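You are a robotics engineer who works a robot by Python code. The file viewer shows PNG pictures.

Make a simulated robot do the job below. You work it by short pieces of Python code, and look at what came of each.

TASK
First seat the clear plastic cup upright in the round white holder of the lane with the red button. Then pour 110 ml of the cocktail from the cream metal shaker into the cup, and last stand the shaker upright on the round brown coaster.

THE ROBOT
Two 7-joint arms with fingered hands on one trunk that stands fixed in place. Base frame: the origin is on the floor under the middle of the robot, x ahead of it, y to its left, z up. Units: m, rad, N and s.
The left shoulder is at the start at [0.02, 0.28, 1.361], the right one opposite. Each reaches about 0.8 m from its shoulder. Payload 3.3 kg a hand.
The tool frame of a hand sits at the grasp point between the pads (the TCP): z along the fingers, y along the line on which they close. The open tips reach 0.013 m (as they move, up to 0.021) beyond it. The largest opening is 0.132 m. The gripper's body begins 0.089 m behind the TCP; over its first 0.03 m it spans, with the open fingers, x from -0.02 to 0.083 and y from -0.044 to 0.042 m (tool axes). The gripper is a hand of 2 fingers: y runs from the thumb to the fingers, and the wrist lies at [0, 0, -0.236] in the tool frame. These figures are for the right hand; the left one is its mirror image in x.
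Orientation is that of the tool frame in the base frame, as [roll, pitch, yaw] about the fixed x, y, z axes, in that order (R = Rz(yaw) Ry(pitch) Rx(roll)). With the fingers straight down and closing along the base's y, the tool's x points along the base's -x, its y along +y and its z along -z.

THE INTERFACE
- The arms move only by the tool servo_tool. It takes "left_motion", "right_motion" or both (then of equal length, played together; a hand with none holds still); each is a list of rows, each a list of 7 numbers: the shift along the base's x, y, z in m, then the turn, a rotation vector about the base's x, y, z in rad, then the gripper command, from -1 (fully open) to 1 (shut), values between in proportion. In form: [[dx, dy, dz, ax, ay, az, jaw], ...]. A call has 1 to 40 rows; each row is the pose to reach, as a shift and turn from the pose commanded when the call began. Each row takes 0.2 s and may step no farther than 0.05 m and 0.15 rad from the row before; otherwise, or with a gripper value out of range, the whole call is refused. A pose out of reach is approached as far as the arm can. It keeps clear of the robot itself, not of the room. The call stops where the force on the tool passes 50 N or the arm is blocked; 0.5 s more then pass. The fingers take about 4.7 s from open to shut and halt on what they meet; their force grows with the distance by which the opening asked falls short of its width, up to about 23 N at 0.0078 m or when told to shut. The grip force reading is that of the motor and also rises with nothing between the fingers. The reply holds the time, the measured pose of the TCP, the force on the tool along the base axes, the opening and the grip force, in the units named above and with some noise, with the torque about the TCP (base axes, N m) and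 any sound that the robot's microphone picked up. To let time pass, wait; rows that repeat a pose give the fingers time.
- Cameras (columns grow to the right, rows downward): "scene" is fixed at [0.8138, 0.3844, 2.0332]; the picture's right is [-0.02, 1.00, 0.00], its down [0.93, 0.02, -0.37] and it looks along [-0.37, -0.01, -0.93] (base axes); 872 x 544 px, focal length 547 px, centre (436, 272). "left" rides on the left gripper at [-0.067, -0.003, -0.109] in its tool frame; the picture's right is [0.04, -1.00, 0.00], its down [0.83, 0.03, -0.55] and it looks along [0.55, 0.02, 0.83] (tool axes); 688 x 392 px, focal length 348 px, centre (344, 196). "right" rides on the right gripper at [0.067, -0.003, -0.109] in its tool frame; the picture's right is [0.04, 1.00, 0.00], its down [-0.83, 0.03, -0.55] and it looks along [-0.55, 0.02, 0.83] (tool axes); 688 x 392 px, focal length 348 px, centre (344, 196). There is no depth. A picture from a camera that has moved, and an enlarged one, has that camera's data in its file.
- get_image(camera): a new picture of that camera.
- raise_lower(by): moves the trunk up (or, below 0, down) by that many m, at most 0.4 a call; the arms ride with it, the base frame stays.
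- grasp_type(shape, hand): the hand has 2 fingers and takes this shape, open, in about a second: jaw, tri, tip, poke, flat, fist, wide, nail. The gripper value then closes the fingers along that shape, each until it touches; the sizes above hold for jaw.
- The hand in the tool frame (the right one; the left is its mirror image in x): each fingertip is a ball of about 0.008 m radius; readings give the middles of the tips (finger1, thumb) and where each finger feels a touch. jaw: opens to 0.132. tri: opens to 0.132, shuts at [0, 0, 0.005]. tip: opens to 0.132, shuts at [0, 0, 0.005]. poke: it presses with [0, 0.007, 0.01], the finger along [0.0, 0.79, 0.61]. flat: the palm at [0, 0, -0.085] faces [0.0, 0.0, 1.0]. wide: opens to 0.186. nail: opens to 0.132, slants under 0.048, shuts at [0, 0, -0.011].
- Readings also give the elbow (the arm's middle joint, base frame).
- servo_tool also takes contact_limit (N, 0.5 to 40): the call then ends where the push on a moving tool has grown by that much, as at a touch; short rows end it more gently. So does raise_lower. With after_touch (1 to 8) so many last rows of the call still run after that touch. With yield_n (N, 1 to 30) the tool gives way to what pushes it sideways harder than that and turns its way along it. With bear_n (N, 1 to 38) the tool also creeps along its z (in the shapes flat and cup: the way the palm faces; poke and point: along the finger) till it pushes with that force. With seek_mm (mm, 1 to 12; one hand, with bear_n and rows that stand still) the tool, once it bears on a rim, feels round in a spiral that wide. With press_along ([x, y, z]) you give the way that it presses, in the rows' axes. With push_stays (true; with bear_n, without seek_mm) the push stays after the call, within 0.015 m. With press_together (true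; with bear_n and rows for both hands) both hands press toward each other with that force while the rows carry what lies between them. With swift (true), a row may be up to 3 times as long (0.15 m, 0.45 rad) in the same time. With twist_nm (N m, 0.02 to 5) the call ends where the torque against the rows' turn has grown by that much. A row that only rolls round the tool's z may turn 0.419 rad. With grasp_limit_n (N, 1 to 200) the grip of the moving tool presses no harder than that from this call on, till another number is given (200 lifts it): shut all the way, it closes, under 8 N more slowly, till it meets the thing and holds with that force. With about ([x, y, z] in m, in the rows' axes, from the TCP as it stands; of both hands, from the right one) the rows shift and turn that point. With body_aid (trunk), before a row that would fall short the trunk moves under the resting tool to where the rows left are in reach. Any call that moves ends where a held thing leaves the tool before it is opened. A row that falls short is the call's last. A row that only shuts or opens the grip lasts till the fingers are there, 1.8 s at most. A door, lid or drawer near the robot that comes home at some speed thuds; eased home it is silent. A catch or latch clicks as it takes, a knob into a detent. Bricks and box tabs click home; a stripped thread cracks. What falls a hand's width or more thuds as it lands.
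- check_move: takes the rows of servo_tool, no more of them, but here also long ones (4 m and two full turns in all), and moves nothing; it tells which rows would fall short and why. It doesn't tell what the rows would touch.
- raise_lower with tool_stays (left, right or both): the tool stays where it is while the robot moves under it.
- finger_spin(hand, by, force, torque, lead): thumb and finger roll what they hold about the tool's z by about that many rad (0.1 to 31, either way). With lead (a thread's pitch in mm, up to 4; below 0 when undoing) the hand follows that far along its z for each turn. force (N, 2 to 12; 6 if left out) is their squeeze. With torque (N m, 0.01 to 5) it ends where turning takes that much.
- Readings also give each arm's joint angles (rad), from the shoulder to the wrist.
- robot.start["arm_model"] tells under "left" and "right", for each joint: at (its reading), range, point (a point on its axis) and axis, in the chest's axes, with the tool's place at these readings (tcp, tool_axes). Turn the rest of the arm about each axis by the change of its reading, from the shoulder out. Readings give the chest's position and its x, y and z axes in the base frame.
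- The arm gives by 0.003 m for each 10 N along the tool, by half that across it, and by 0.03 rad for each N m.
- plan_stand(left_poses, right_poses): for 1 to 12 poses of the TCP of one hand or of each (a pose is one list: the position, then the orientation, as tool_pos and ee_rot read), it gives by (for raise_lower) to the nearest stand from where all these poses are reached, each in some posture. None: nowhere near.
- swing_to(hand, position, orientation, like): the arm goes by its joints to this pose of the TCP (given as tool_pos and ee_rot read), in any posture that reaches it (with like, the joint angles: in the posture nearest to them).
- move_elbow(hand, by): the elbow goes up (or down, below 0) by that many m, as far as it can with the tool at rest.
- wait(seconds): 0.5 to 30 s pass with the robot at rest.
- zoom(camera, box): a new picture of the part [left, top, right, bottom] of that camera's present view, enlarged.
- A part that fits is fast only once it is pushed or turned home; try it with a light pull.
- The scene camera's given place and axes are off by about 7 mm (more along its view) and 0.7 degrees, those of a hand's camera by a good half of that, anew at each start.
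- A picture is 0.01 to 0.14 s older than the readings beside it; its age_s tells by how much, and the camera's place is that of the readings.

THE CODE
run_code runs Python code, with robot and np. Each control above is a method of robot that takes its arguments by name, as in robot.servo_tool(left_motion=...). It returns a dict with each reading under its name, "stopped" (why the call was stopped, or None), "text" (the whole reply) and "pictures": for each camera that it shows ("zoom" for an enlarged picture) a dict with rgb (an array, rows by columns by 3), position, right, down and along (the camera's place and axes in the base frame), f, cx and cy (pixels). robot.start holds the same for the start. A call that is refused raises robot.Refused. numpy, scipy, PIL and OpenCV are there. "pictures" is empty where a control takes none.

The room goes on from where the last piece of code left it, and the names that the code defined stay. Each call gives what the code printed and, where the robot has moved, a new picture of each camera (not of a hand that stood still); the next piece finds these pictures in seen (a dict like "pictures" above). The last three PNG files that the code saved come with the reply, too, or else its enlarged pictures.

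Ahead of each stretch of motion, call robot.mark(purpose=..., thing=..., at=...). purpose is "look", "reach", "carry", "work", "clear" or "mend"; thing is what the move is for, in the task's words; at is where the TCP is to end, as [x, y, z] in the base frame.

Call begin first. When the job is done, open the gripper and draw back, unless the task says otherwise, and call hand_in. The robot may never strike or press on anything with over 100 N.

Request:
begin()

```text
The code runs in /workdir/runs/start0.
t: 0.0
left_tool_pos: [0.3265, 0.439, 1.2638]
left_ee_rot: [-3.14, -0.002, -3.141]
left_contact_force: [1.0, -0.5, -0.4]
left_torque: [0.0, -0.03, 0.01]
left_width: 0.1321
left_grasp_force: 0.1
left_shape: jaw
left_fingertips: [[0.0005, 0.0741, 0.0051], [-0.0002, -0.0751, 0.0051]]
left_joint angles: [-0.248, 2.456, 0.318, 1.824, -1.236, 0.794, -2.482]
left_elbow: [0.1031, 0.4599, 1.5741]
right_tool_pos: [0.2785, 0.0569, 1.4172]
right_ee_rot: [-3.139, 0.0, 3.142]
right_contact_force: [0.2, -0.5, -0.8]
right_torque: [0.0, 0.0, 0.01]
right_width: 0.1318
right_grasp_force: 0.0
right_shape: jaw
right_fingertips: [[0.0001, 0.074, 0.0049], [0.0001, -0.074, 0.0047]]
right_joint angles: [2.862, -0.363, -2.267, 1.052, -0.061, 1.632, 2.436]
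right_elbow: [0.1139, -0.1539, 1.6129]
trunk travel left (down, up): [-0.642, 0.119]
chest position: [0.0038, 0.0031, 1.36]
chest axes: [[1.0, 0.0004, -0.0048], [-0.0004, 1.0, -0.0023], [0.0048, 0.0023, 1.0]]
at 0 s; pictures: scene, right, left
```

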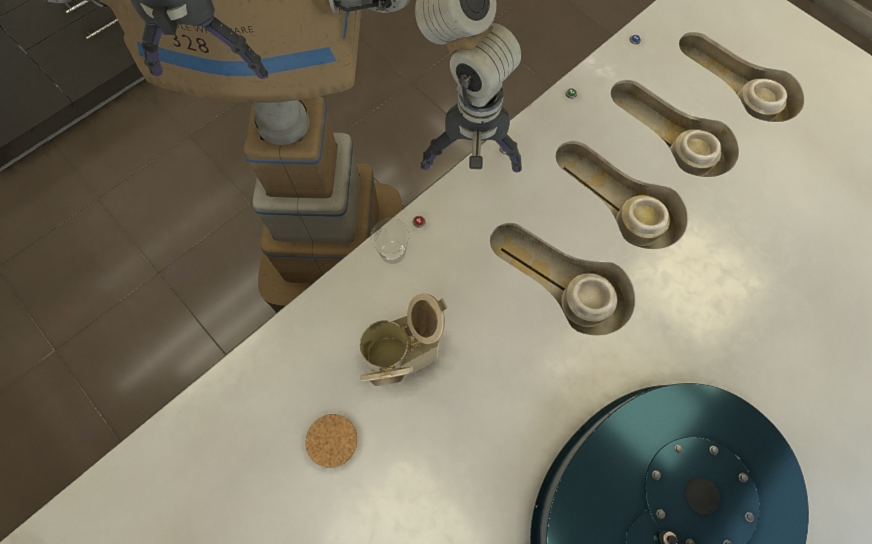

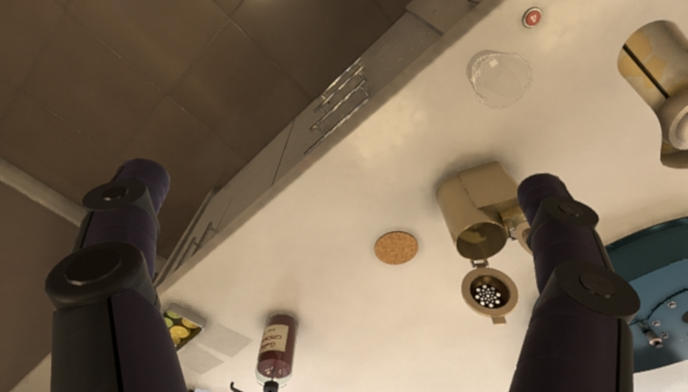

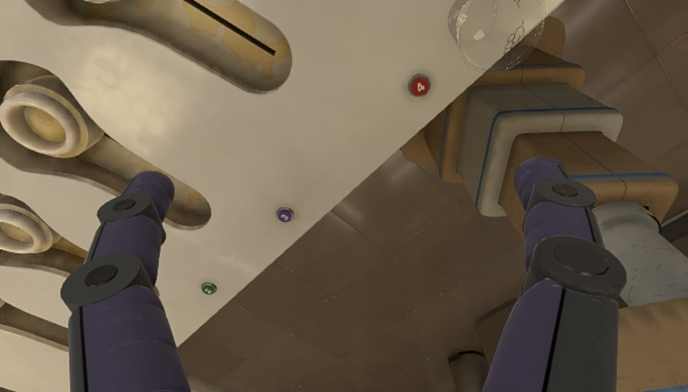

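```python
import json
print(robot.start.keys())
print(robot.start['arm_model'])
for k,p in robot.start['pictures'].items():
    print(k,{a:b for a,b in p.items() if a!='rgb'})
z1=robot.zoom(camera='scene',box=[340,275,470,400])
z2=robot.zoom(camera='scene',box=[350,195,450,280])
z3=robot.zoom(camera='right',box=[410,140,570,340])
print(z1['text'])
```

```text
dict_keys(['stopped', 'text', 't', 'left_tool_pos', 'left_ee_rot', 'left_contact_force', 'left_torque', 'left_width', 'left_grasp_force', 'left_shape', 'left_fingertips', 'left_joint angles', 'left_elbow', 'right_tool_pos', 'right_ee_rot', 'right_contact_force', 'right_torque', 'right_width', 'right_grasp_force', 'right_shape', 'right_fingertips', 'right_joint angles', 'right_elbow', 'trunk travel left (down, up)', 'chest position', 'chest axes', 'pictures', 'arm_model'])
{'left': {'at': [-0.24766, 2.4555, 0.31817, 1.82457, -1.23534, 0.79447, -2.48099], 'range': [[-1.15192, 2.96706], [-0.40143, 2.56563], [-2.56563, 2.56563], [0.03491, 2.51327], [-1.46608, 1.46608], [-2.00713, 2.00713], [-3.00197, 3.00197]], 'point': [[0.0166, 0.2111, 0.0014], [0.0166, 0.2772, 0.0016], [0.033, 0.3324, 0.0673], [0.0988, 0.4543, 0.2194], [0.2873, 0.3921, 0.1949], [0.3186, 0.4322, 0.1457], [0.319, 0.4324, 0.0907]], 'axis': [[0.0, -1.0, -0.0023], [0.9701, 0.0006, -0.2428], [-0.1879, -0.6318, -0.752], [0.1573, 0.7364, -0.658], [-0.4252, -0.5509, -0.7181], [-0.7899, 0.6133, -0.0028], [-0.0063, -0.0036, 1.0]], 'slides': [False, False, False, False, False, False, False], 'tcp': [0.3201, 0.433, -0.0907], 'tool_axes': [[-1.0, -0.0003, -0.0063], [-0.0004, 1.0, 0.0036], [0.0063, 0.0036, -1.0]]}, 'right': {'at': [2.86147, -0.36303, -2.26753, 1.05174, -0.06074, 1.63206, 2.43718], 'range': [[-1.15192, 2.96706], [-0.40143, 2.56563], [-2.56563, 2.56563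], [0.03491, 2.51327], [-1.46608, 1.46608], [-2.00713, 2.00713], [-3.00197, 3.00197]], 'point': [[0.0166, -0.2172, 0.0005], [0.0166, -0.2833, 0.0003], [0.039, -0.2524, 0.0789], [0.1066, -0.1601, 0.25], [0.2237, -0.0034, 0.2916], [0.2694, 0.0504, 0.2964], [0.2698, 0.0506, 0.2414]], 'axis': [[0.0, -1.0, -0.0023], [0.9617, 0.0006, -0.274], [0.2562, 0.3531, 0.8998], [-0.8, 0.5999, -0.0077], [-0.0467, -0.0495, 0.9977], [-0.7623, 0.6472, -0.0036], [0.0071, 0.0029, -1.0]], 'slides': [False, False, False, False, False, False, False], 'tcp': [0.2711, 0.0511, 0.0601], 'tool_axes': [[-1.0, -0.0006, -0.0071], [-0.0006, 1.0, 0.0029], [0.0071, 0.0029, -1.0]]}}
scene {'position': array([0.8138, 0.3844, 2.0332]), 'right': array([-0.0226,  0.9997,  0.    ]), 'down': array([ 0.9304,  0.0211, -0.3659]), 'along': array([-0.3658, -0.0083, -0.9307]), 'f': 546.6, 'cx': 436.0, 'cy': 272.0, 'age_s': 0.085}
right {'position': array([0.2129, 0.0535, 1.5257]), 'right': array([-0.043 ,  0.999 , -0.0018]), 'down': array([0.8321, 0.0369, 0.5533]), 'along': array([ 0.5529,  0.0223, -0.833 ]), 'f': 347.9, 'cx': 344.0, 'cy': 196.0, 'age_s': 0.104}
left {'position': array([0.3942, 0.4354, 1.3729]), 'right': array([-3.990e-02, -9.992e-01,  3.000e-04]), 'down': array([-0.8324,  0.0334,  0.5532]), 'along': array([-0.5528,  0.0218, -0.833 ]), 'f': 347.9, 'cx': 344.0, 'cy': 196.0, 'age_s': 0.111}
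4.35 times; it has an f, cx and cy of its own
at 0 s; pictures: 002_zoom.png, 003_zoom.png, 004_zoom.png
```

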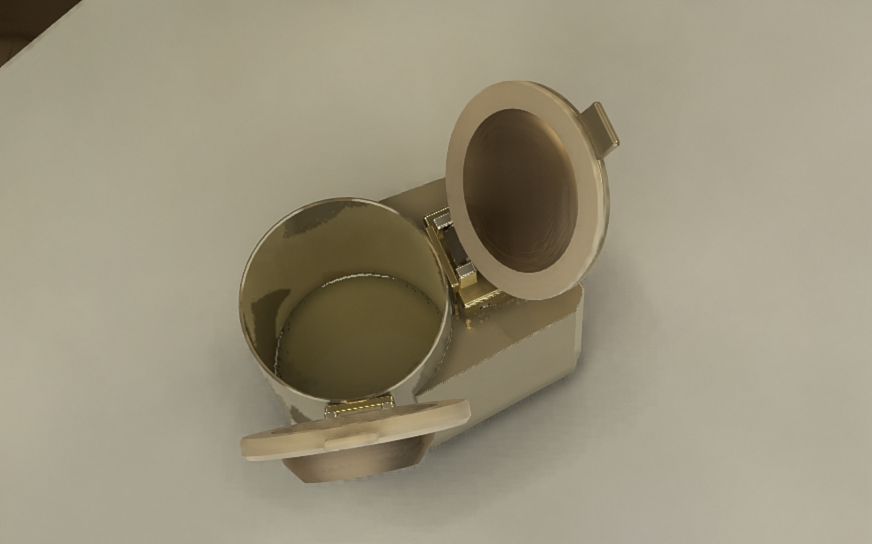

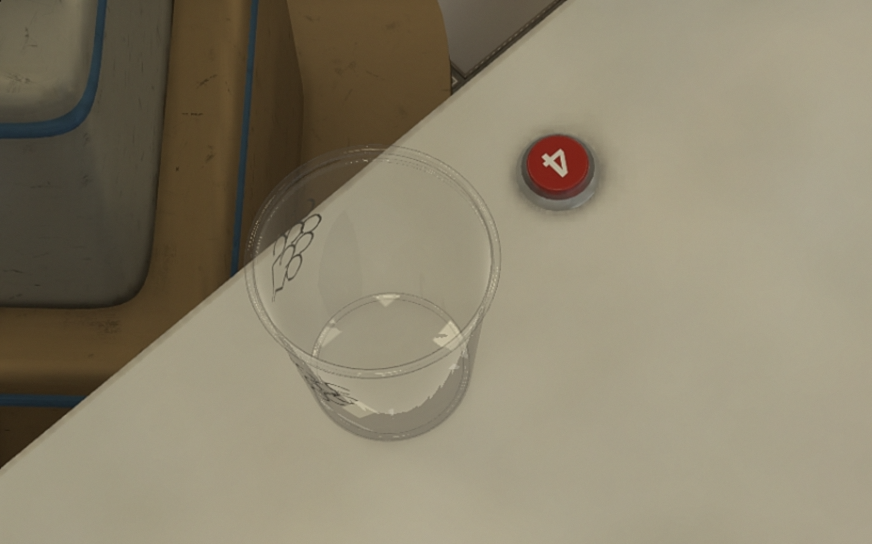

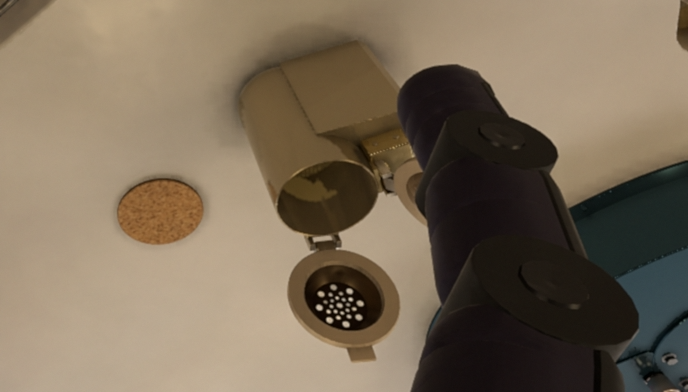

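```python
z4=robot.zoom(camera='scene',box=[480,210,650,345])
z5=robot.zoom(camera='right',box=[440,0,580,120])
z6=robot.zoom(camera='left',box=[390,0,570,110])
for z in (z1,z2,z3,z4,z5,z6):
    p=z['pictures']['zoom'];print({a:b for a,b in p.items() if a!='rgb'},p['rgb'].shape)
```

```text
{'position': array([0.8138, 0.3844, 2.0332]), 'right': array([-0.0226,  0.9997,  0.    ]), 'down': array([ 0.9304,  0.0211, -0.3659]), 'along': array([-0.3658, -0.0083, -0.9307]), 'f': 2378.9, 'cx': 570.9, 'cy': -13.1, 'age_s': 0.085} (544, 872, 3)
{'position': array([0.8138, 0.3844, 2.0332]), 'right': array([-0.0226,  0.9997,  0.    ]), 'down': array([ 0.9304,  0.0211, -0.3659]), 'along': array([-0.3658, -0.0083, -0.9307]), 'f': 3498.3, 'cx': 666.4, 'cy': 492.8, 'age_s': 0.085} (544, 872, 3)
{'position': array([0.2129, 0.0535, 1.5257]), 'right': array([-0.043 ,  0.999 , -0.0018]), 'down': array([0.8321, 0.0369, 0.5533]), 'along': array([ 0.5529,  0.0223, -0.833 ]), 'f': 682.0, 'cx': 57.8, 'cy': 109.8, 'age_s': 0.104} (392, 688, 3)
{'position': array([0.8138, 0.3844, 2.0332]), 'right': array([-0.0226,  0.9997,  0.    ]), 'down': array([ 0.9304,  0.0211, -0.3659]), 'along': array([-0.3658, -0.0083, -0.9307]), 'f': 2202.7, 'cx': -83.8, 'cy': 249.8, 'age_s': 0.085} (544, 872, 3)
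{'position': array([0.2129, 0.0535, 1.5257]), 'right': array([-0.043 ,  0.999 , -0.0018]), 'down': array([0.8321, 0.0369, 0.5533]), 'along': array([ 0.5529,  0.0223, -0.833 ]), 'f': 1136.6, 'cx': -198.3, 'cy': 640.3, 'age_s': 0.104} (392, 688, 3)
{'position': array([0.3942, 0.4354, 1.3729]), 'right': array([-3.990e-02, -9.992e-01,  3.000e-04]), 'down': array([-0.8324,  0.0334,  0.5532]), 'along': array([-0.5528,  0.0218, -0.833 ]), 'f': 1239.9, 'cx': -140.7, 'cy': 698.5, 'age_s': 0.111} (392, 688, 3)
at 0 s; pictures: 005_zoom.png, 006_zoom.png, 007_zoom.png
```

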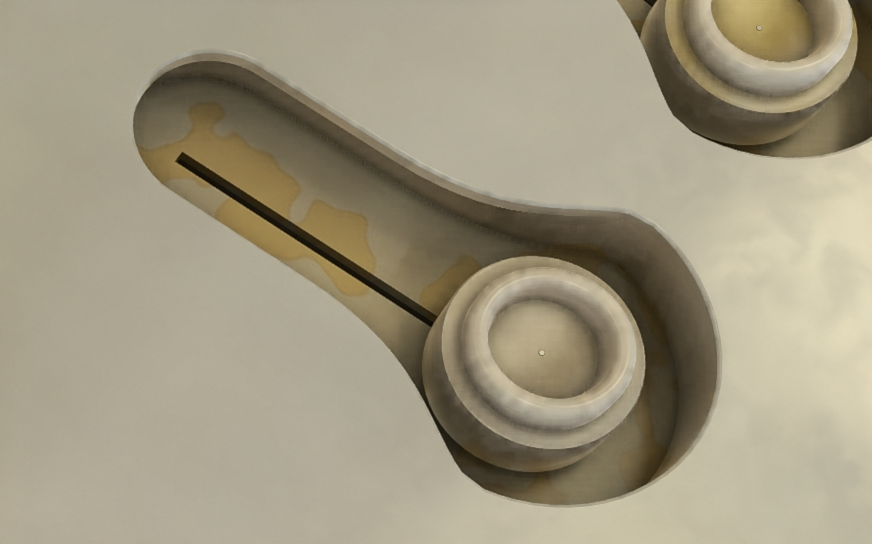

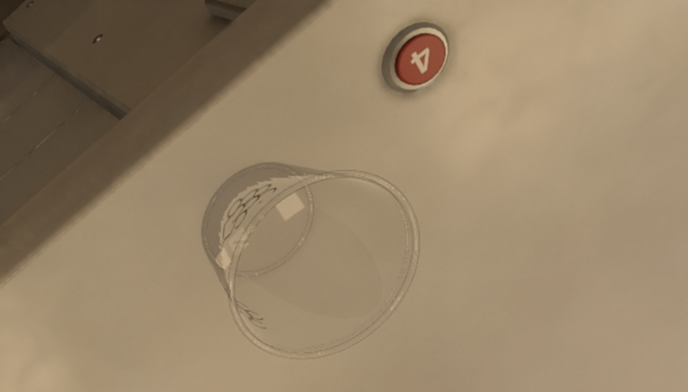

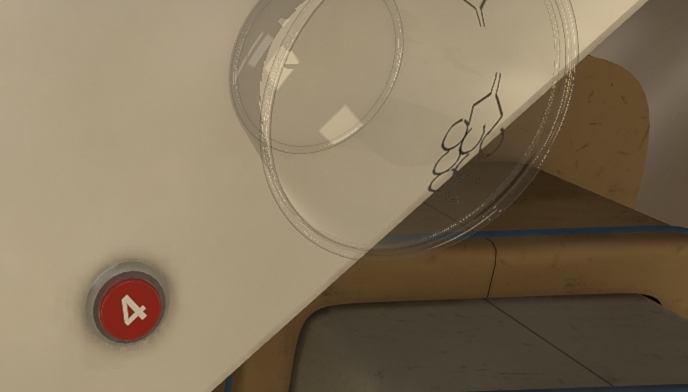

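```python
from scipy.optimize import least_squares
from scipy.spatial.transform import Rotation as Rot
import cv2
from PIL import Image
def P(z): return z['pictures']['zoom']
def ray(p,u,v):
    d=p['along']+p['right']*(u-p['cx'])/p['f']+p['down']*(v-p['cy'])/p['f']
    return np.array(p['position']),d/np.linalg.norm(d)
def proj(p,X):
    d=np.asarray(X)-p['position']
    a=d@p['along']
    return np.stack([p['cx']+p['f']*(d@p['right'])/a,p['cy']+p['f']*(d@p['down'])/a],-1)
def tri(*obs):
    A=np.zeros((3,3));b=np.zeros(3);rs=[]
    for p,u,v in obs:
        o,d=ray(p,u,v);M=np.eye(3)-np.outer(d,d);A+=M;b+=M@o;rs.append((o,M))
    X=np.linalg.solve(A,b)
    return X.round(4),[round(np.linalg.norm(M@(X-o)),4) for o,M in rs]
def onz(p,u,v,z):
    o,d=ray(p,u,v);return o+d*(z-o[2])/d[2]
S0=robot.start['pictures']
print('btn',tri((P(z2),557,164),(P(z5),421,60),(P(z6),130,310)))
print('btn',tri((P(z5),421,60),(P(z6),130,310)))
print('btn',tri((P(z2),557,164),(P(z6),130,310)))
print('btn',tri((P(z2),557,164),(P(z5),421,60)))
print('green',tri((S0['scene'],571,93),(S0['left'],208,289)))
print('coaster',tri((S0['scene'],331.5,440.5),(P(z3),160.5,211)))
print('cup rim',tri((P(z2),373,261),(P(z5),324,264)))
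print('cup bot',tri((P(z2),391,366),(P(z5),258,220),(P(z6),316,62)))
print('shaker rim',tri((P(z1),345,299),(P(z3),327,198)))
print('holder 3',tri((S0['scene'],646,215),(S0['left'],38,121)))
```

```text
btn (array([0.2654, 0.3401, 0.9422]), [np.float64(0.0066), np.float64(0.0022), np.float64(0.0067)])
btn (array([0.266 , 0.3444, 0.9358]), [np.float64(0.0026), np.float64(0.0026)])
btn (array([0.2538, 0.3369, 0.9159]), [np.float64(0.0056), np.float64(0.0056)])
btn (array([0.2671, 0.3347, 0.9514]), [np.float64(0.0006), np.float64(0.0006)])
green (array([-0.0908,  0.699 ,  0.9412]), [np.float64(0.0056), np.float64(0.0056)])
coaster (array([0.7341, 0.1874, 0.9441]), [np.float64(0.0047), np.float64(0.0047)])
cup rim (array([0.3402, 0.2819, 1.0271]), [np.float64(0.0018), np.float64(0.0018)])
cup bot (array([0.3399, 0.286 , 0.9352]), [np.float64(0.0069), np.float64(0.0026), np.float64(0.0067)])
shaker rim (array([0.5801, 0.2904, 1.0926]), [np.float64(0.003), np.float64(0.003)])
holder 3 (array([0.2399, 0.8397, 0.9433]), [np.float64(0.0017), np.float64(0.0017)])
at 0 s; pictures: none, as the robot has not moved
```

```python
z7=robot.zoom(camera='scene',box=[405,95,545,185])
z8=robot.zoom(camera='scene',box=[130,0,280,90])
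z9=robot.zoom(camera='scene',box=[280,395,400,485])
```

```text
at 0 s; pictures: 008_zoom.png, 009_zoom.png, 010_zoom.png
```

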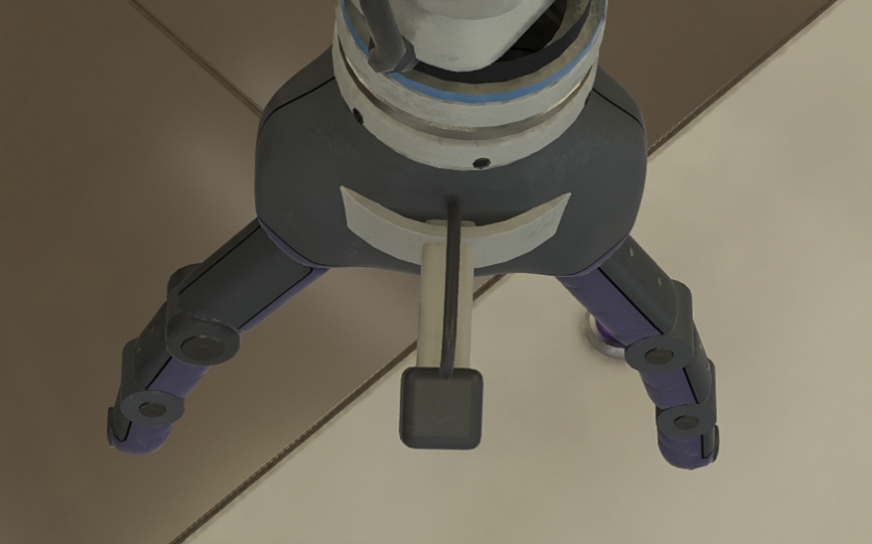

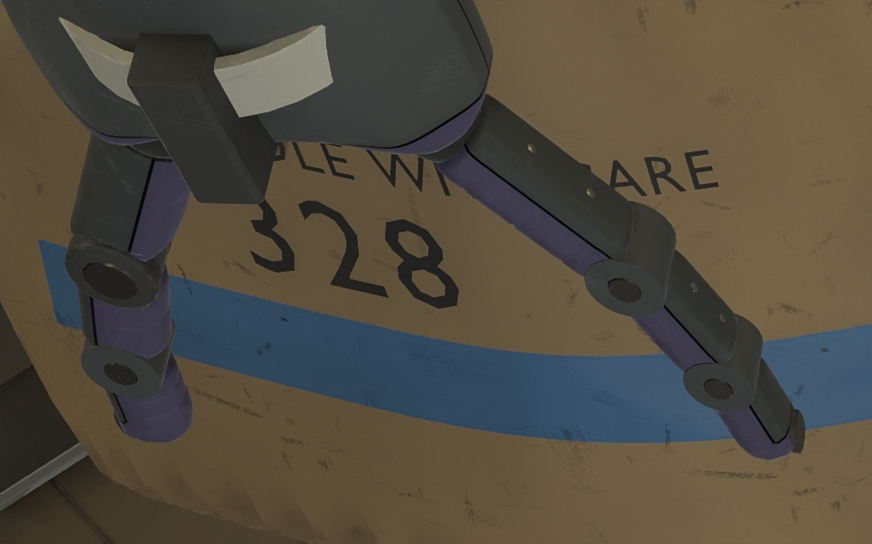

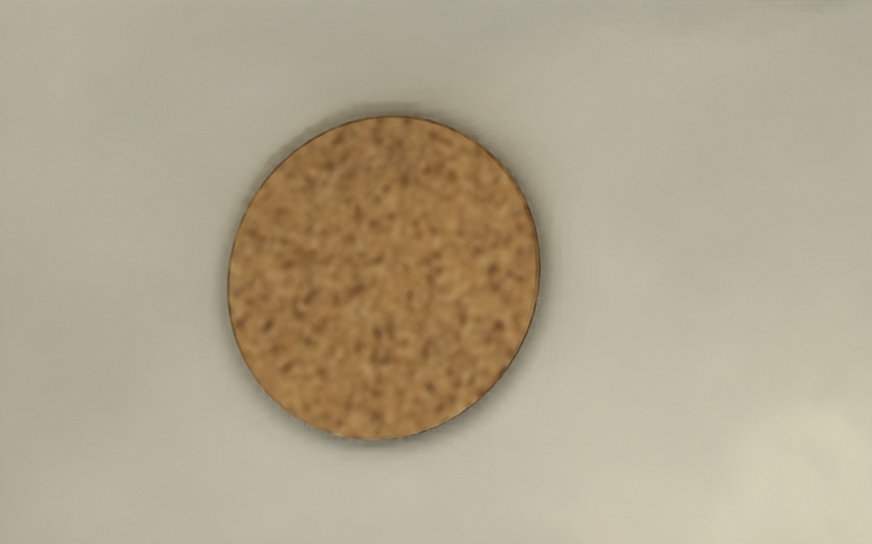

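```python
def Rm(e): return Rot.from_euler('xyz',e).as_matrix()
st=robot.start
for h,z in (('left',z7),('right',z8)):
    R=Rm(st[h+'_ee_rot']);t=np.array(st[h+'_tool_pos'])
    for f in st[h+'_fingertips']:
        X=t+R@np.array(f);print(h,X.round(4),proj(P(z),X),proj(S0[h],X),P(z)['f'])
print(proj(P(z7),S0['left']['position']))
za=robot.zoom(camera='left',box=[0,50,230,260])
zb=robot.zoom(camera='left',box=[120,0,320,110])
zc=robot.zoom(camera='scene',box=[540,70,760,260])
```

```text
left [0.3259 0.5131 1.2586] [714.0309097  452.91575152] [150.37523631 186.10343907] 3304.0
left [0.3267 0.3639 1.2588] [165.40957715 444.22721906] [541.16461211 171.1520479 ] 3304.0
right [0.2784 0.1309 1.4121] [790.65307275 449.96093041] [540.06577917 181.5184403 ] 3177.7
right [ 0.2784 -0.0171  1.4127] [186.14974453 437.50582134] [146.38884752 167.35243377] 3177.7
[460.56989733 434.08871929]
at 0 s; pictures: 011_zoom.png, 012_zoom.png, 013_zoom.png
```

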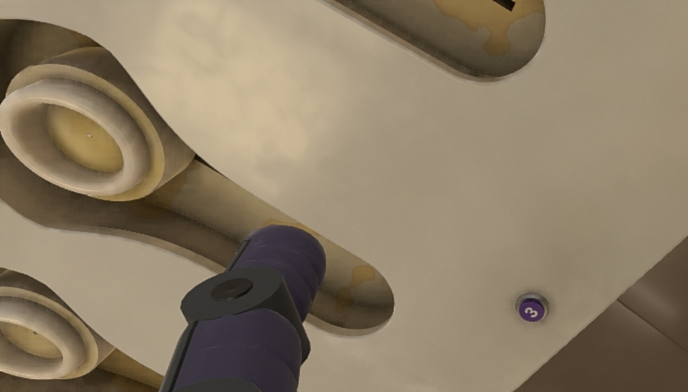

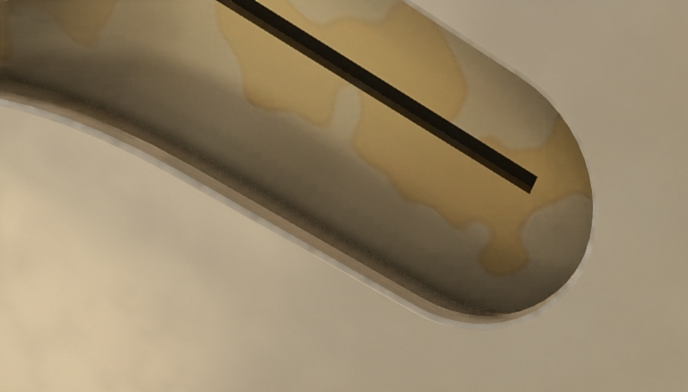

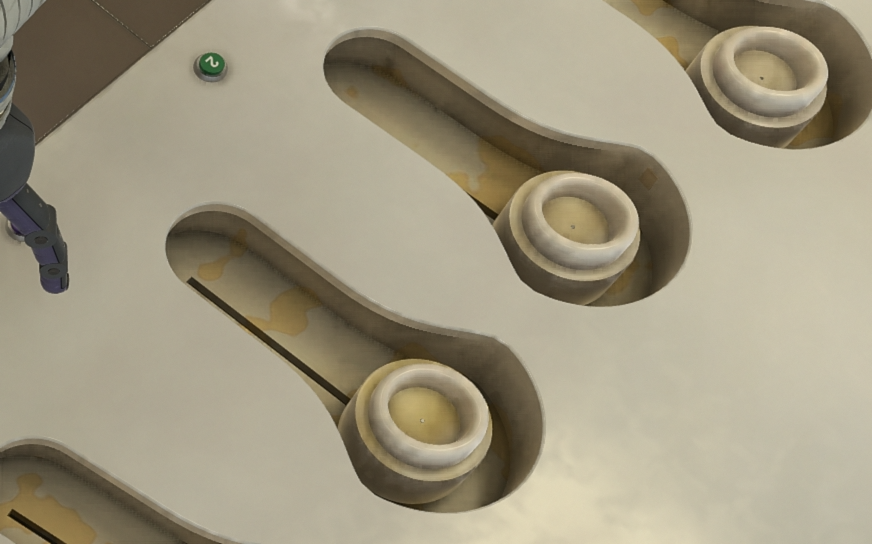

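```python
zd=robot.zoom(camera='right',box=[570,5,688,110])
ze=robot.zoom(camera='right',box=[420,150,550,270])
zf=robot.zoom(camera='right',box=[430,235,550,330])
```

```text
at 0 s; pictures: 014_zoom.png, 015_zoom.png, 016_zoom.png
```

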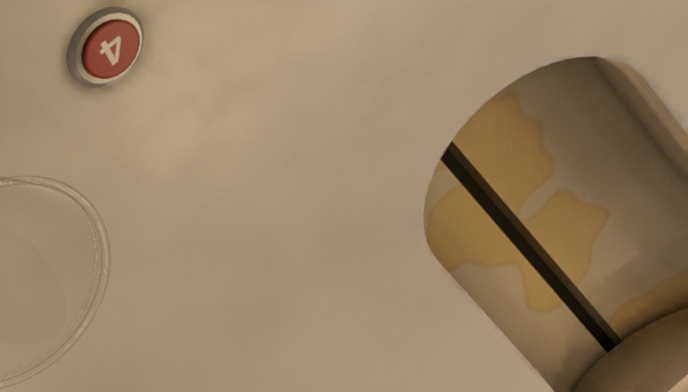

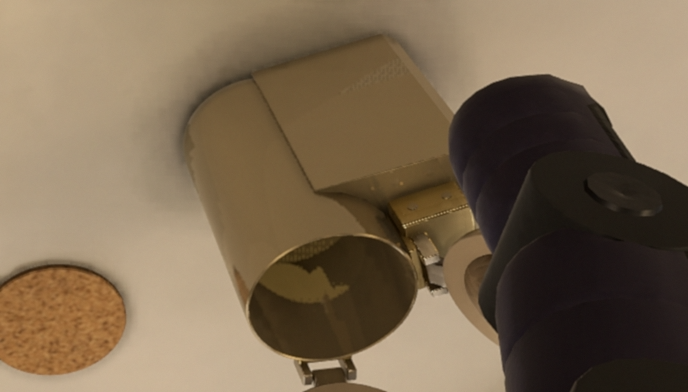

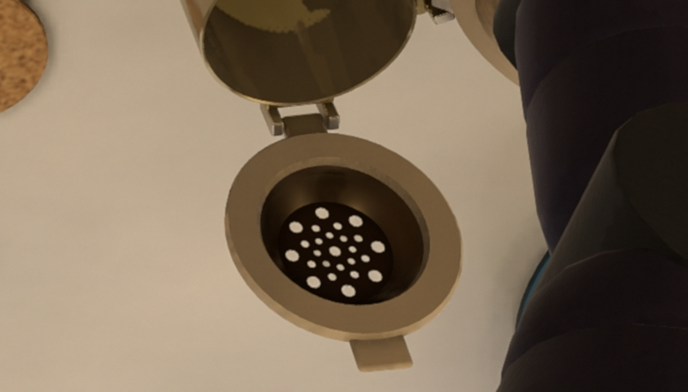

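```python
PTS={
'btn':[('scene',P(z2),557,164),('right',P(z5),421,60),('left',P(z6),130,310)],
'green':[('scene',P(zc),211,63),('left',S0['left'],208.3,289)],
'slotA':[('scene',P(z4),181,152),('left',P(zb),530,194)],
'slotB':[('scene',P(z4),175,161),('left',P(zb),538,177)],
'dot3':[('scene',P(zc),422,421),('left',P(za),90,135)],
'dot2':[('scene',P(zc),573,227),('left',P(za),35,333)],
'stain':[('scene',P(z4),299,222),('left',P(zb),347,88),('right',P(zd),524,219)],
}
KNOWN=[]
for h,z,uv in (('left',z7,[(686,441),(140,427)]),('right',z8,[(767,428),(158,411)])):
    R=Rm(st[h+'_ee_rot']);t=np.array(st[h+'_tool_pos'])
    for f,q in zip(st[h+'_fingertips'],uv): KNOWN.append(('scene',P(z),t+R@np.array(f),q,0.002))
CIR={
'cuprim':([0.34,0.283,1.027,0.04],[('scene',P(z2),[(246,258),(501,255),(372,144),(375,378)]),('right',P(z5),[(229,290),(420,243),(345,170),(302,359)]),('left',P(z6),[(260,125),(385,259),(579,50)])]),
'cupbot':([0.34,0.283,0.94,0.028],[('scene',P(z2),[(310,368),(472,366),(391,292),(391,441)]),('right',P(z5),[(202,228),(265,163),(314,210),(250,277)]),('left',P(z6),[(230,80),(300,153),(404,40)])]),
'shrim':([0.58,0.29,1.09,0.043],[('scene',P(z1),[(239,305),(452,295),(348,197),(343,402)]),('right',P(ze),[(247,310),(417,283),(345,233),(318,361)])]),
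'coaster':([0.734,0.187,0.944,0.05],[('scene',P(z9),[(228,290),(540,265),(395,116),(374,440)]),('right',P(z3),[(118,213),(203,208),(163,180),(158,244)])]),
}
CAMS=['scene','left','right']
def corr(p,c):
    B=np.stack([p['right'],p['down'],p['along']],1)
    B2=B@Rot.from_rotvec(c[3:]).as_matrix()
    q=dict(p);q['position']=p['position']+B@c[:3];q['right'],q['down'],q['along']=B2.T
    return q
EXTRA=[lambda pt,ci:[(ci['cuprim'][0]-ci['cupbot'][0])/0.0005,(ci['cuprim'][1]-ci['cupbot'][1])/0.0005,(ci['coaster'][2]-ci['cupbot'][2]-0.003)/0.002,(pt['btn'][2]-pt['green'][2])/0.0005,(pt['dot3'][2]-pt['dot2'][2])/0.0005]]
def BA():
    global CC,PT,CI
    pn=list(PTS);cn=list(CIR)
    x0=np.concatenate([np.zeros(18)]+[tri(*[o[1:] for o in PTS[n]])[0] for n in pn]+[CIR[n][0] for n in cn])
    def un(x):
        cc={c:x[6*i:6*i+6] for i,c in enumerate(CAMS)}
        pt={n:x[18+3*i:21+3*i] for i,n in enumerate(pn)};o=18+3*len(pn)
        ci={n:x[o+4*i:o+4*i+4] for i,n in enumerate(cn)}
        return cc,pt,ci
    def res(x):
        cc,pt,ci=un(x);r=[]
        for c in CAMS:
            s=1 if c=='scene' else 0.55
            r+=list(cc[c][:3]/(np.array([.005,.005,.008])*s))+list(cc[c][3:]/(0.009*s))
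        for n in pn:
            for c,p,u,v in PTS[n]:
                r+=list((proj(corr(p,cc[c]),pt[n])-[u,v])/np.hypot(1.0,p['f']*(0.0003 if c=='scene' else 0.0015)))
        for c,p,X,q,s in KNOWN:
            r+=list((proj(corr(p,cc[c]),X)-q)/(s*p['f']/np.linalg.norm(X-p['position'])))
        for n in cn:
            C=ci[n]
            for c,p,uv in CIR[n][1]:
                q=corr(p,cc[c])
                for u,v in uv:
                    X=onz(q,u,v,C[2]);d=X-C[:3];d/=np.linalg.norm(d);Y=C[:3]+d*C[3]
                    a=proj(q,Y);b=proj(q,Y+1e-4*np.array([-d[1],d[0],0]))-a;b/=np.linalg.norm(b)
                    e=np.array([u,v])-a
                    r.append((e[0]*b[1]-e[1]*b[0])/np.hypot(1.2,p['f']*(0.0003 if c=='scene' else 0.0015)))
        for f in EXTRA: r+=f(pt,ci)
        return np.array(r)
    s=least_squares(res,x0,x_scale=0.01)
    CC,PT,CI=un(s.x)
    sd=np.sqrt(np.diag(np.linalg.pinv(s.jac.T@s.jac)));a,b,c=un(sd)
    np.set_printoptions(precision=4,suppress=True)
    print('cost',2*s.cost,len(s.fun)-len(x0),'max',np.abs(s.fun).max())
    for k in CC: print(k,CC[k],a[k])
    for k in PT: print(k,PT[k],b[k])
    for k in CI: print(k,CI[k],c[k])
BA()
def Q(c,z): return corr(P(z) if 'pictures' in z else z,CC[c])
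print('dot4',onz(Q('scene',z4),542,352,PT['dot3'][2]))
```

```text
cost 13.755769640533488 46 max 1.2508678004847156
scene [ 0.0011 -0.0004 -0.0016 -0.0053  0.0076 -0.0055] [0.0033 0.0033 0.0031 0.0037 0.0034 0.0027]
left [ 0.0001  0.0001 -0.0046 -0.0004 -0.0003 -0.0015] [0.0019 0.0017 0.0029 0.0034 0.0034 0.0029]
right [ 0.0001 -0.0019 -0.002   0.0047 -0.0033 -0.0002] [0.0018 0.0024 0.0022 0.0035 0.0031 0.0034]
btn [0.2634 0.3435 0.93  ] [0.0024 0.0015 0.0048]
green [-0.1036  0.7101  0.9299] [0.0046 0.0034 0.0048]
slotA [0.2929 0.538  0.8586] [0.0029 0.0024 0.007 ]
slotB [0.2994 0.5339 0.8599] [0.0029 0.0023 0.0069]
dot3 [0.2255 0.8659 0.9038] [0.0033 0.0041 0.0057]
dot2 [0.0365 1.0162 0.9038] [0.0045 0.0052 0.0057]
stain [0.3349 0.6048 0.8585] [0.0025 0.0026 0.0057]
cuprim [0.3404 0.2887 1.0122 0.0412] [0.002  0.0013 0.004  0.0003]
cupbot [0.3403 0.2887 0.9251 0.0279] [0.0021 0.0014 0.0046 0.0003]
shrim [0.5838 0.2962 1.0814 0.043 ] [0.0017 0.0014 0.0037 0.0003]
coaster [0.7413 0.1913 0.9289 0.0497] [0.0023 0.0019 0.0049 0.0004]
dot4 [0.4259 0.7256 0.9038]
at 0 s; pictures: none, as the robot has not moved
```

```python
q=Q('scene',z4)
c4=onz(q,542,352,0.9038)
def circ_on_axis(q,uv,c):
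    f=lambda x:[np.linalg.norm(onz(q,u,v,x[0])[:2]-c[:2])-x[1] for u,v in uv]
    s=least_squares(f,[c[2],0.04]);return s.x,s.fun
print('shelf',circ_on_axis(q,[(441,350),(645,355),(535,256),(548,449)],c4))
print('torus out',circ_on_axis(q,[(464,345),(636,350),(545,266),(552,427)],c4))
print('floor edge',[np.linalg.norm(onz(q,u,v,0.9038)-c4) for u,v in [(598,355),(540,299),(580,314)]])
q1=Q('scene',z1);qe=Q('right',ze);qf=Q('right',zf)
for n,uv in dict(a=(252,75),b=(385,36)).items(): print('block foot',n,onz(qe,*uv,0.925))
for n,uv in dict(c=(574,372),d=(440,443),e=(582,350)).items(): print('block foot',n,onz(q1,*uv,0.925))
def vert(q,u,v,xy):
    o,d=ray(q,u,v);t=(np.array(xy[:2])-o[:2])@d[:2]/(d[:2]@d[:2]);return o+t*d
print(vert(qe,315,191,onz(qe,252,75,0.925)))
print(vert(q1,577,312,onz(q1,574,372,0.925)))
print('strainer tab',tri((q1,349,441),(qf,385,369)))
print('strainer hinge',tri((q1,360,405),(qf,305,122)))
zg=robot.zoom(camera='scene',box=[355,300,455,390])
zh=robot.zoom(camera='scene',box=[545,255,640,340])
```

```text
shelf (array([0.9056, 0.0552]), array([ 0.0001,  0.0001, -0.0001, -0.0001]))
torus out (array([0.9166, 0.0459]), array([-0.0004,  0.0009, -0.0008,  0.0003]))
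floor edge [np.float64(0.03031401638054486), np.float64(0.030633428217461244), np.float64(0.03181479734585971)]
block foot a [0.541  0.2878 0.925 ]
block foot b [0.5113 0.3606 0.925 ]
block foot c [0.5787 0.3911 0.925 ]
block foot d [0.6137 0.3296 0.925 ]
block foot e [0.5681 0.3946 0.925 ]
[0.5409 0.288  1.0464]
[0.5787 0.3912 1.046 ]
strainer tab (array([0.6606, 0.3108, 1.1856]), [np.float64(0.0005), np.float64(0.0005)])
strainer hinge (array([0.629 , 0.305 , 1.0883]), [np.float64(0.0003), np.float64(0.0003)])
at 0 s; pictures: 017_zoom.png, 018_zoom.png
```

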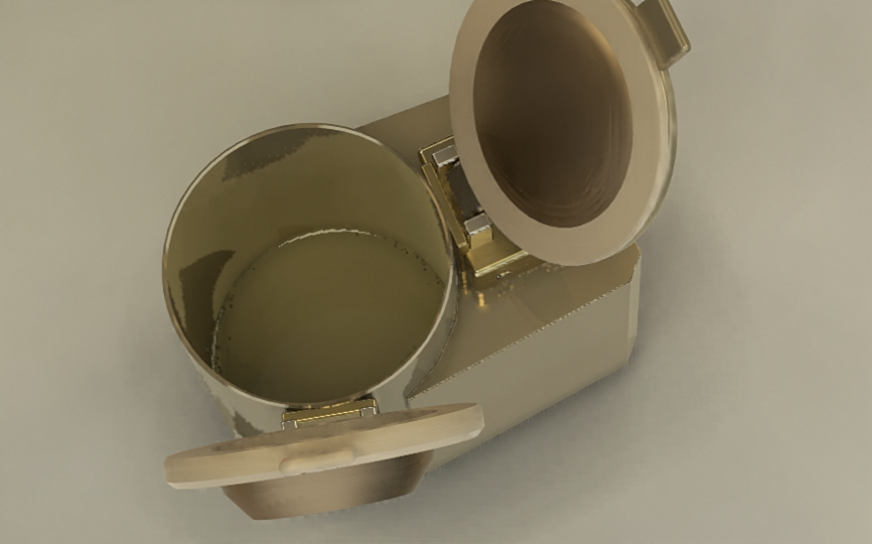

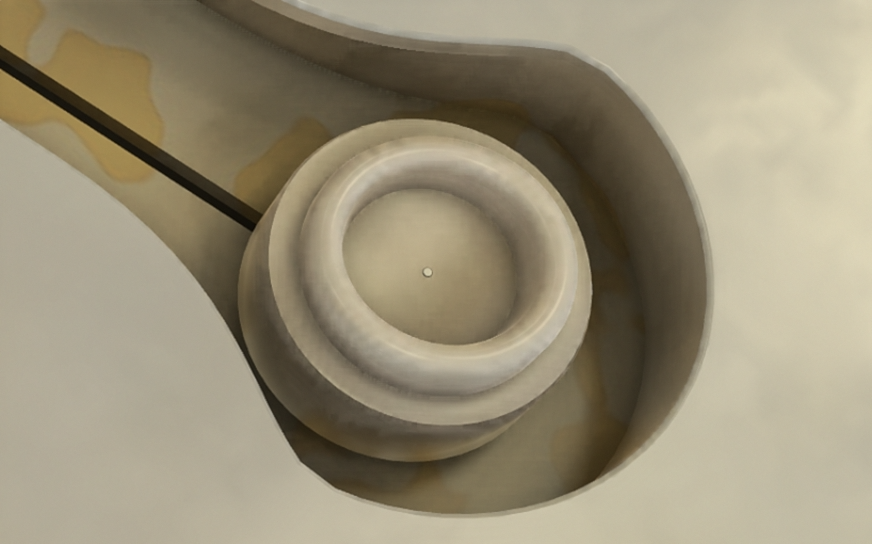

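```python
AM=st['arm_model']['left']
LO,HI=np.array(AM['range']).T
def fk(qv,AM=AM):
    R=np.eye(3);t=np.zeros(3);pts=[]
    for i in range(7):
        a=np.array(AM['axis'][i]);p=np.array(AM['point'][i])
        pts.append(R@p+t)
        Ri=Rot.from_rotvec(a/np.linalg.norm(a)*(qv[i]-AM['at'][i])).as_matrix()
        t=t+R@(p-Ri@p);R=R@Ri
    return R@np.array(AM['tcp'])+t,R@np.array(AM['tool_axes']).T,np.array(pts)
CH=np.array(st['chest position'])
def ori(yaw,pitch,roll=0):
    y,p=np.radians([yaw,pitch])
    z=np.array([np.cos(y)*np.cos(p),np.sin(y)*np.cos(p),-np.sin(p)]);yy=np.array([-np.sin(y),np.cos(y),0])
    return np.stack([np.cross(yy,z),yy,z],1)@Rot.from_euler('z',roll,degrees=True).as_matrix()
def ik(p,R,q0,dz=0,w=0.003):
    def f(q):
        a,b,_=fk(q);return np.concatenate([a+CH+[0,0,dz]-p,0.2*Rot.from_matrix(b@R.T).as_rotvec(),w*(q-q0)])
    s=least_squares(f,np.clip(q0,LO+0.031,HI-0.031),bounds=(LO+0.03,HI-0.03));return s.x,np.linalg.norm(s.fun[:6])
def eul(R): return list(Rot.from_matrix(R).as_euler('xyz'))
def rows_to(p0,R0,way,step=0.035,astep=0.11,ease=True):
    # way: list of (p,R,jaw); straight segments, eased at start and end
    ps=[np.array(p0)]+[np.array(w[0]) for w in way];Rs=[R0]+[w[1] for w in way]
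    L=[max(np.linalg.norm(ps[i+1]-ps[i])/(way[i][3] if len(way[i])>3 else step),Rot.from_matrix(Rs[i+1]@Rs[i].T).magnitude()/astep,1e-6) for i in range(len(way))]
    cum=np.concatenate([[0],np.cumsum(L)]);n=int(np.ceil(cum[-1]))+(2 if ease else 0)
    wts=np.ones(n)
    if ease and n>=4: wts[0]=wts[-1]=0.33;wts[1]=wts[-2]=0.67
    ss=np.cumsum(wts)/wts.sum()*cum[-1];out=[]
    for s in ss:
        i=min(np.searchsorted(cum,s-1e-9)-1,len(way)-1);a=(s-cum[i])/L[i]
        p=ps[i]+a*(ps[i+1]-ps[i]);R=Rot.from_rotvec(a*Rot.from_matrix(Rs[i+1]@Rs[i].T).as_rotvec()).as_matrix()@Rs[i]
        out.append([float(v) for v in list(p-p0)+list(Rot.from_matrix(R@R0.T).as_rotvec())+[way[i][2]]])
    return out
p0=np.array(st['left_tool_pos']);R0=Rm(st['left_ee_rot']);q0=np.array(AM['at'])
for yaw,pit in ((0,30),(-30,30),(-50,30),(-30,35),(0,35)):
    Rg=ori(yaw,pit);pg=np.array([0.3403,0.2887,0.982])-Rg[:,2]*0.008
    rows=rows_to(p0,R0,[(pg-Rg[:,2]*0.06+[0,0,0.03],Rg,-1),(pg,Rg,-1)])
    q=q0.copy()
    for r in rows: q,e=ik(p0+r[:3],Rot.from_rotvec(r[3:6]).as_matrix()@R0,q)
    print(yaw,pit,len(rows),q.round(2),round(e,4),fk(q)[2][3]+CH)
    print(robot.check_move(left_motion=rows)['text'])
print('edge',onz(Q('scene',S0['scene']),0,543,0.925),onz(Q('scene',S0['scene']),660,0,0.925))
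print('liquid',circ_on_axis(Q('scene',zg),[(335,230),(280,244),(214,345),(219,315),(400,247),(438,280)],CI['shrim']))
```

```text
0 30 14 [ 0.98  0.74 -2.04  2.28 -1.44 -1.94 -1.35] 0.0 [0.2072 0.4576 1.223 ]
left hand would fall short: row 5, 6, 7, 8, 9, 10, 11, 12, 13, 14 (row 5: joint 4 at its end (1 is at the shoulder); short by 0.015 m and 0.052 rad; another posture of the arm reaches the last pose; with body_aid the robot looks for a place from which the rows are in reach)
left fingertips at the last pose, as now bent (base frame): [[0.336, 0.361, 0.986], [0.337, 0.212, 0.986]]
-30 30 15 [-0.04  0.76 -0.01  2.48 -1.44 -0.83 -2.97] 0.0845 [0.0414 0.4802 1.1491]
left hand would fall short: row 7, 8, 9, 10, 11, 12, 13, 14, 15 (row 7: joint 4 at its end (1 is at the shoulder); short by 0.022 m and 0.105 rad; another posture of the arm reaches the last pose; with body_aid the robot looks for a place from which the rows are in reach)
left fingertips at the last pose, as now bent (base frame): [[0.374, 0.353, 0.986], [0.299, 0.223, 0.986]]
-50 30 17 [-1.12  2.54 -0.35  1.99  0.85  0.06 -2.97] 0.0854 [0.2424 0.454  1.4399]
left hand would fall short: row 9, 10, 11, 12, 13, 14, 15, 16, 17 (row 9: joint 7 at its end (1 is at the shoulder); short by 0.004 m and 0.017 rad; another posture of the arm reaches the last pose; with body_aid the robot looks for a place from which the rows are in reach)
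left fingertips at the last pose, as now bent (base frame): [[0.394, 0.337, 0.986], [0.28, 0.241, 0.986]]
-30 35 15 [-0.03  0.78 -0.03  2.48 -1.44 -0.82 -2.97] 0.0704 [0.0428 0.4845 1.1533]
left hand would fall short: row 7, 8, 9, 10, 11, 12, 13, 14, 15 (row 7: joint 4 at its end (1 is at the shoulder); short by 0.019 m and 0.087 rad; another posture of the arm reaches the last pose; with body_aid the robot looks for a place from which the rows are in reach)
left fingertips at the last pose, as now bent (base frame): [[0.374, 0.352, 0.986], [0.299, 0.223, 0.986]]
0 35 14 [ 1.38  0.55 -2.54  2.35 -0.94 -1.77 -1.42] 0.0 [0.2685 0.4179 1.2906]
left hand would fall short: row 5, 6, 7, 8, 9, 10, 11, 12, 13, 14 (row 5: joint 4 at its end (1 is at the shoulder); short by 0.011 m and 0.035 rad; another posture of the arm reaches the last pose; with body_aid the robot looks for a place from which the rows are in reach)
left fingertips at the last pose, as now bent (base frame): [[0.336, 0.361, 0.986], [0.337, 0.212, 0.986]]
edge [ 0.9341 -0.393   0.925 ] [-0.4231  0.9718  0.925 ]
liquid (array([0.9644, 0.04  ]), array([-0.0004,  0.0004,  0.0008,  0.0011, -0.0011, -0.0008]))
at 0 s; pictures: scene
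```

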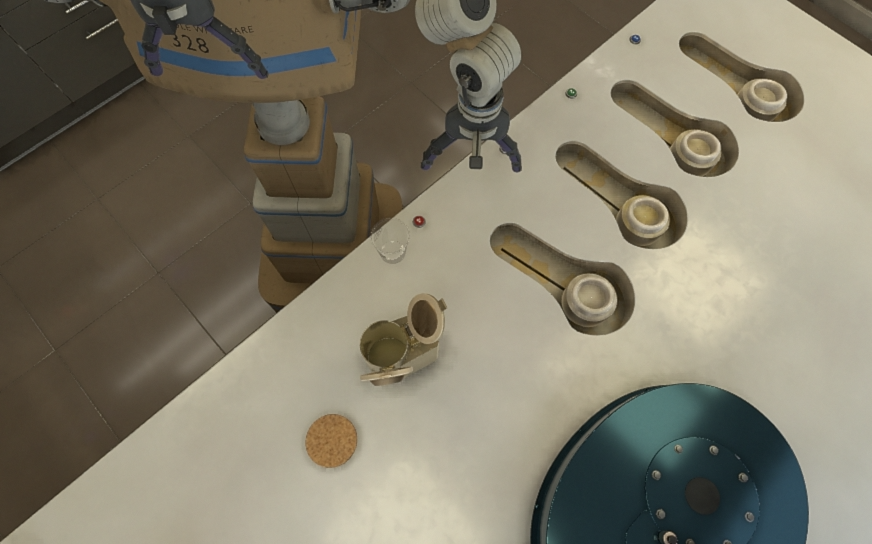

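```python
rng=np.random.default_rng(0)
def fam(p,R,dz,n=25):
    out=[]
    for i in range(n):
        q,e=ik(np.array(p),R,rng.uniform(LO,HI),dz,w=0.0005)
        if e<1e-3: out.append((np.minimum(q-LO,HI-q).min(),q))
    out.sort(key=lambda a:-a[0]);keep=[]
    for m,q in out:
        if all(np.abs(q-k).max()>0.6 for k in keep):
            keep.append(q);print('   ',round(m,2),q.round(2),(fk(q)[2][3]+CH+[0,0,dz]).round(2))
for name,p,R,dz in [('cup 0',[0.335,0.289,0.986],ori(0,35),0),('cup -40',[0.335,0.293,0.986],ori(-40,35),0),('holder',[0.421,0.72,0.965],ori(40,35),0),('shaker',[0.566,0.332,1.01],ori(-64,10),-0.2),('shaker180',[0.566,0.332,1.01],ori(-64,25,180),-0.2),('pour',[0.35,0.74,1.07],ori(50,0,80),-0.2),('coaster',[0.70,0.21,1.02],ori(-25,10),-0.2)]:
    print(name);fam(p,R,dz,16)
```

```text
cup 0
    0.16 [-0.61 -0.18  0.22  2.35 -0.3  -0.76  1.61] [-0.12  0.24  1.11]
    0.05 [ 1.08  0.75 -2.06  2.34 -1.41 -1.78 -1.37] [0.22 0.46 1.24]
    0.03 [ 2.93  2.32  2.14  2.34  1.07 -0.78  1.74] [-0.01  0.48  1.15]
cup -40
    0.42 [-0.45  0.61  0.35  2.09 -0.99 -0.2   2.22] [-0.06  0.45  1.14]
    0.39 [ 0.93  1.42 -2.    2.12  0.32 -0.12  2.53] [0.07 0.56 1.31]
    0.39 [ 0.32  1.43 -1.32  2.12  0.2  -0.11  2.5 ] [0.05 0.56 1.3 ]
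holder
    0.67 [ 0.28  0.26  0.98  1.29 -0.26 -0.73  1.49] [0.11 0.38 1.1 ]
    0.45 [ 1.15  1.31 -2.12  1.29  0.12 -0.53 -2.53] [0.11 0.56 1.31]
    0.38 [ 1.25  0.26  2.18  1.29  0.16 -0.81 -0.48] [0.28 0.38 1.26]
    0.03 [-0.09  1.06 -0.17  1.3  -0.09 -0.52  2.97] [0.04 0.53 1.21]
shaker
    0.54 [ 1.35  0.82 -1.29  0.63 -0.93  1.15  2.16] [0.24 0.47 1.12]
    0.14 [ 1.4   0.9  -1.96  0.8   0.64  1.12 -2.87] [0.22 0.49 1.12]
    0.08 [ 1.19  0.45  1.73  0.11 -1.12 -1.75  0.77] [0.25 0.43 1.07]
    0.03 [ 1.37  0.33  1.12  0.34  1.11 -1.97 -1.19] [0.28 0.4  1.12]
    0.03 [ 1.38  0.96 -1.7   0.92  0.07  1.13  2.97] [0.21 0.5  1.12]
shaker180
    0.81 [ 1.63  0.92 -1.75  0.94 -0.58  1.01 -0.54] [0.22 0.5  1.17]
    0.29 [ 1.78  0.91 -2.27  1.02  0.19  1.03  0.03] [0.21 0.5  1.18]
    0.27 [ 1.57  0.74 -1.47  0.55 -1.19  0.99 -1.09] [0.25 0.46 1.17]
    0.03 [ 1.45  0.3   0.79  0.31  1.29 -1.98  1.91] [0.29 0.39 1.15]
pour
    0.52 [ 0.7   1.85 -1.49  2.    0.93 -0.99  1.58] [-0.01  0.57  1.2 ]
    0.49 [ 0.62  0.1   1.38  2.02 -0.62 -0.86  0.02] [0.19 0.34 0.93]
    0.48 [-0.48  0.79  0.7   2.03  0.29 -0.79  0.88] [-0.05  0.5   0.98]
    0.38 [ 1.41  0.13  2.06  1.98 -1.09 -1.09 -0.62] [0.3  0.34 1.1 ]
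    0.34 [ 1.77  1.91 -2.23  2.01  0.73 -0.9   1.33] [-0.05  0.56  1.13]
    0.27 [ 2.25  0.47  2.23  2.03  0.23 -1.37 -2.74] [0.22 0.43 1.31]
    0.03 [-1.12  1.16  0.78  2.02  0.66 -0.87  1.25] [-0.06  0.56  1.1 ]
coaster
    0.67 [ 0.8   0.26 -0.15  1.24 -0.6  -0.42  2.09] [0.24 0.35 0.99]
    0.22 [ 0.84 -0.18  0.6   1.21 -0.76 -0.79  1.39] [0.25 0.24 0.99]
    0.16 [ 1.67  0.6  -2.22  1.29  0.3  -0.24 -2.84] [0.27 0.42 1.17]
    0.03 [ 1.87 -0.18  2.54  1.21  0.75 -0.83 -1.55] [0.3  0.24 1.22]
    0.03 [ 1.28  0.68 -1.44  1.3  -0.04 -0.19  2.97] [0.26 0.44 1.1 ]
at 0 s; pictures: none, as the robot has not moved
```

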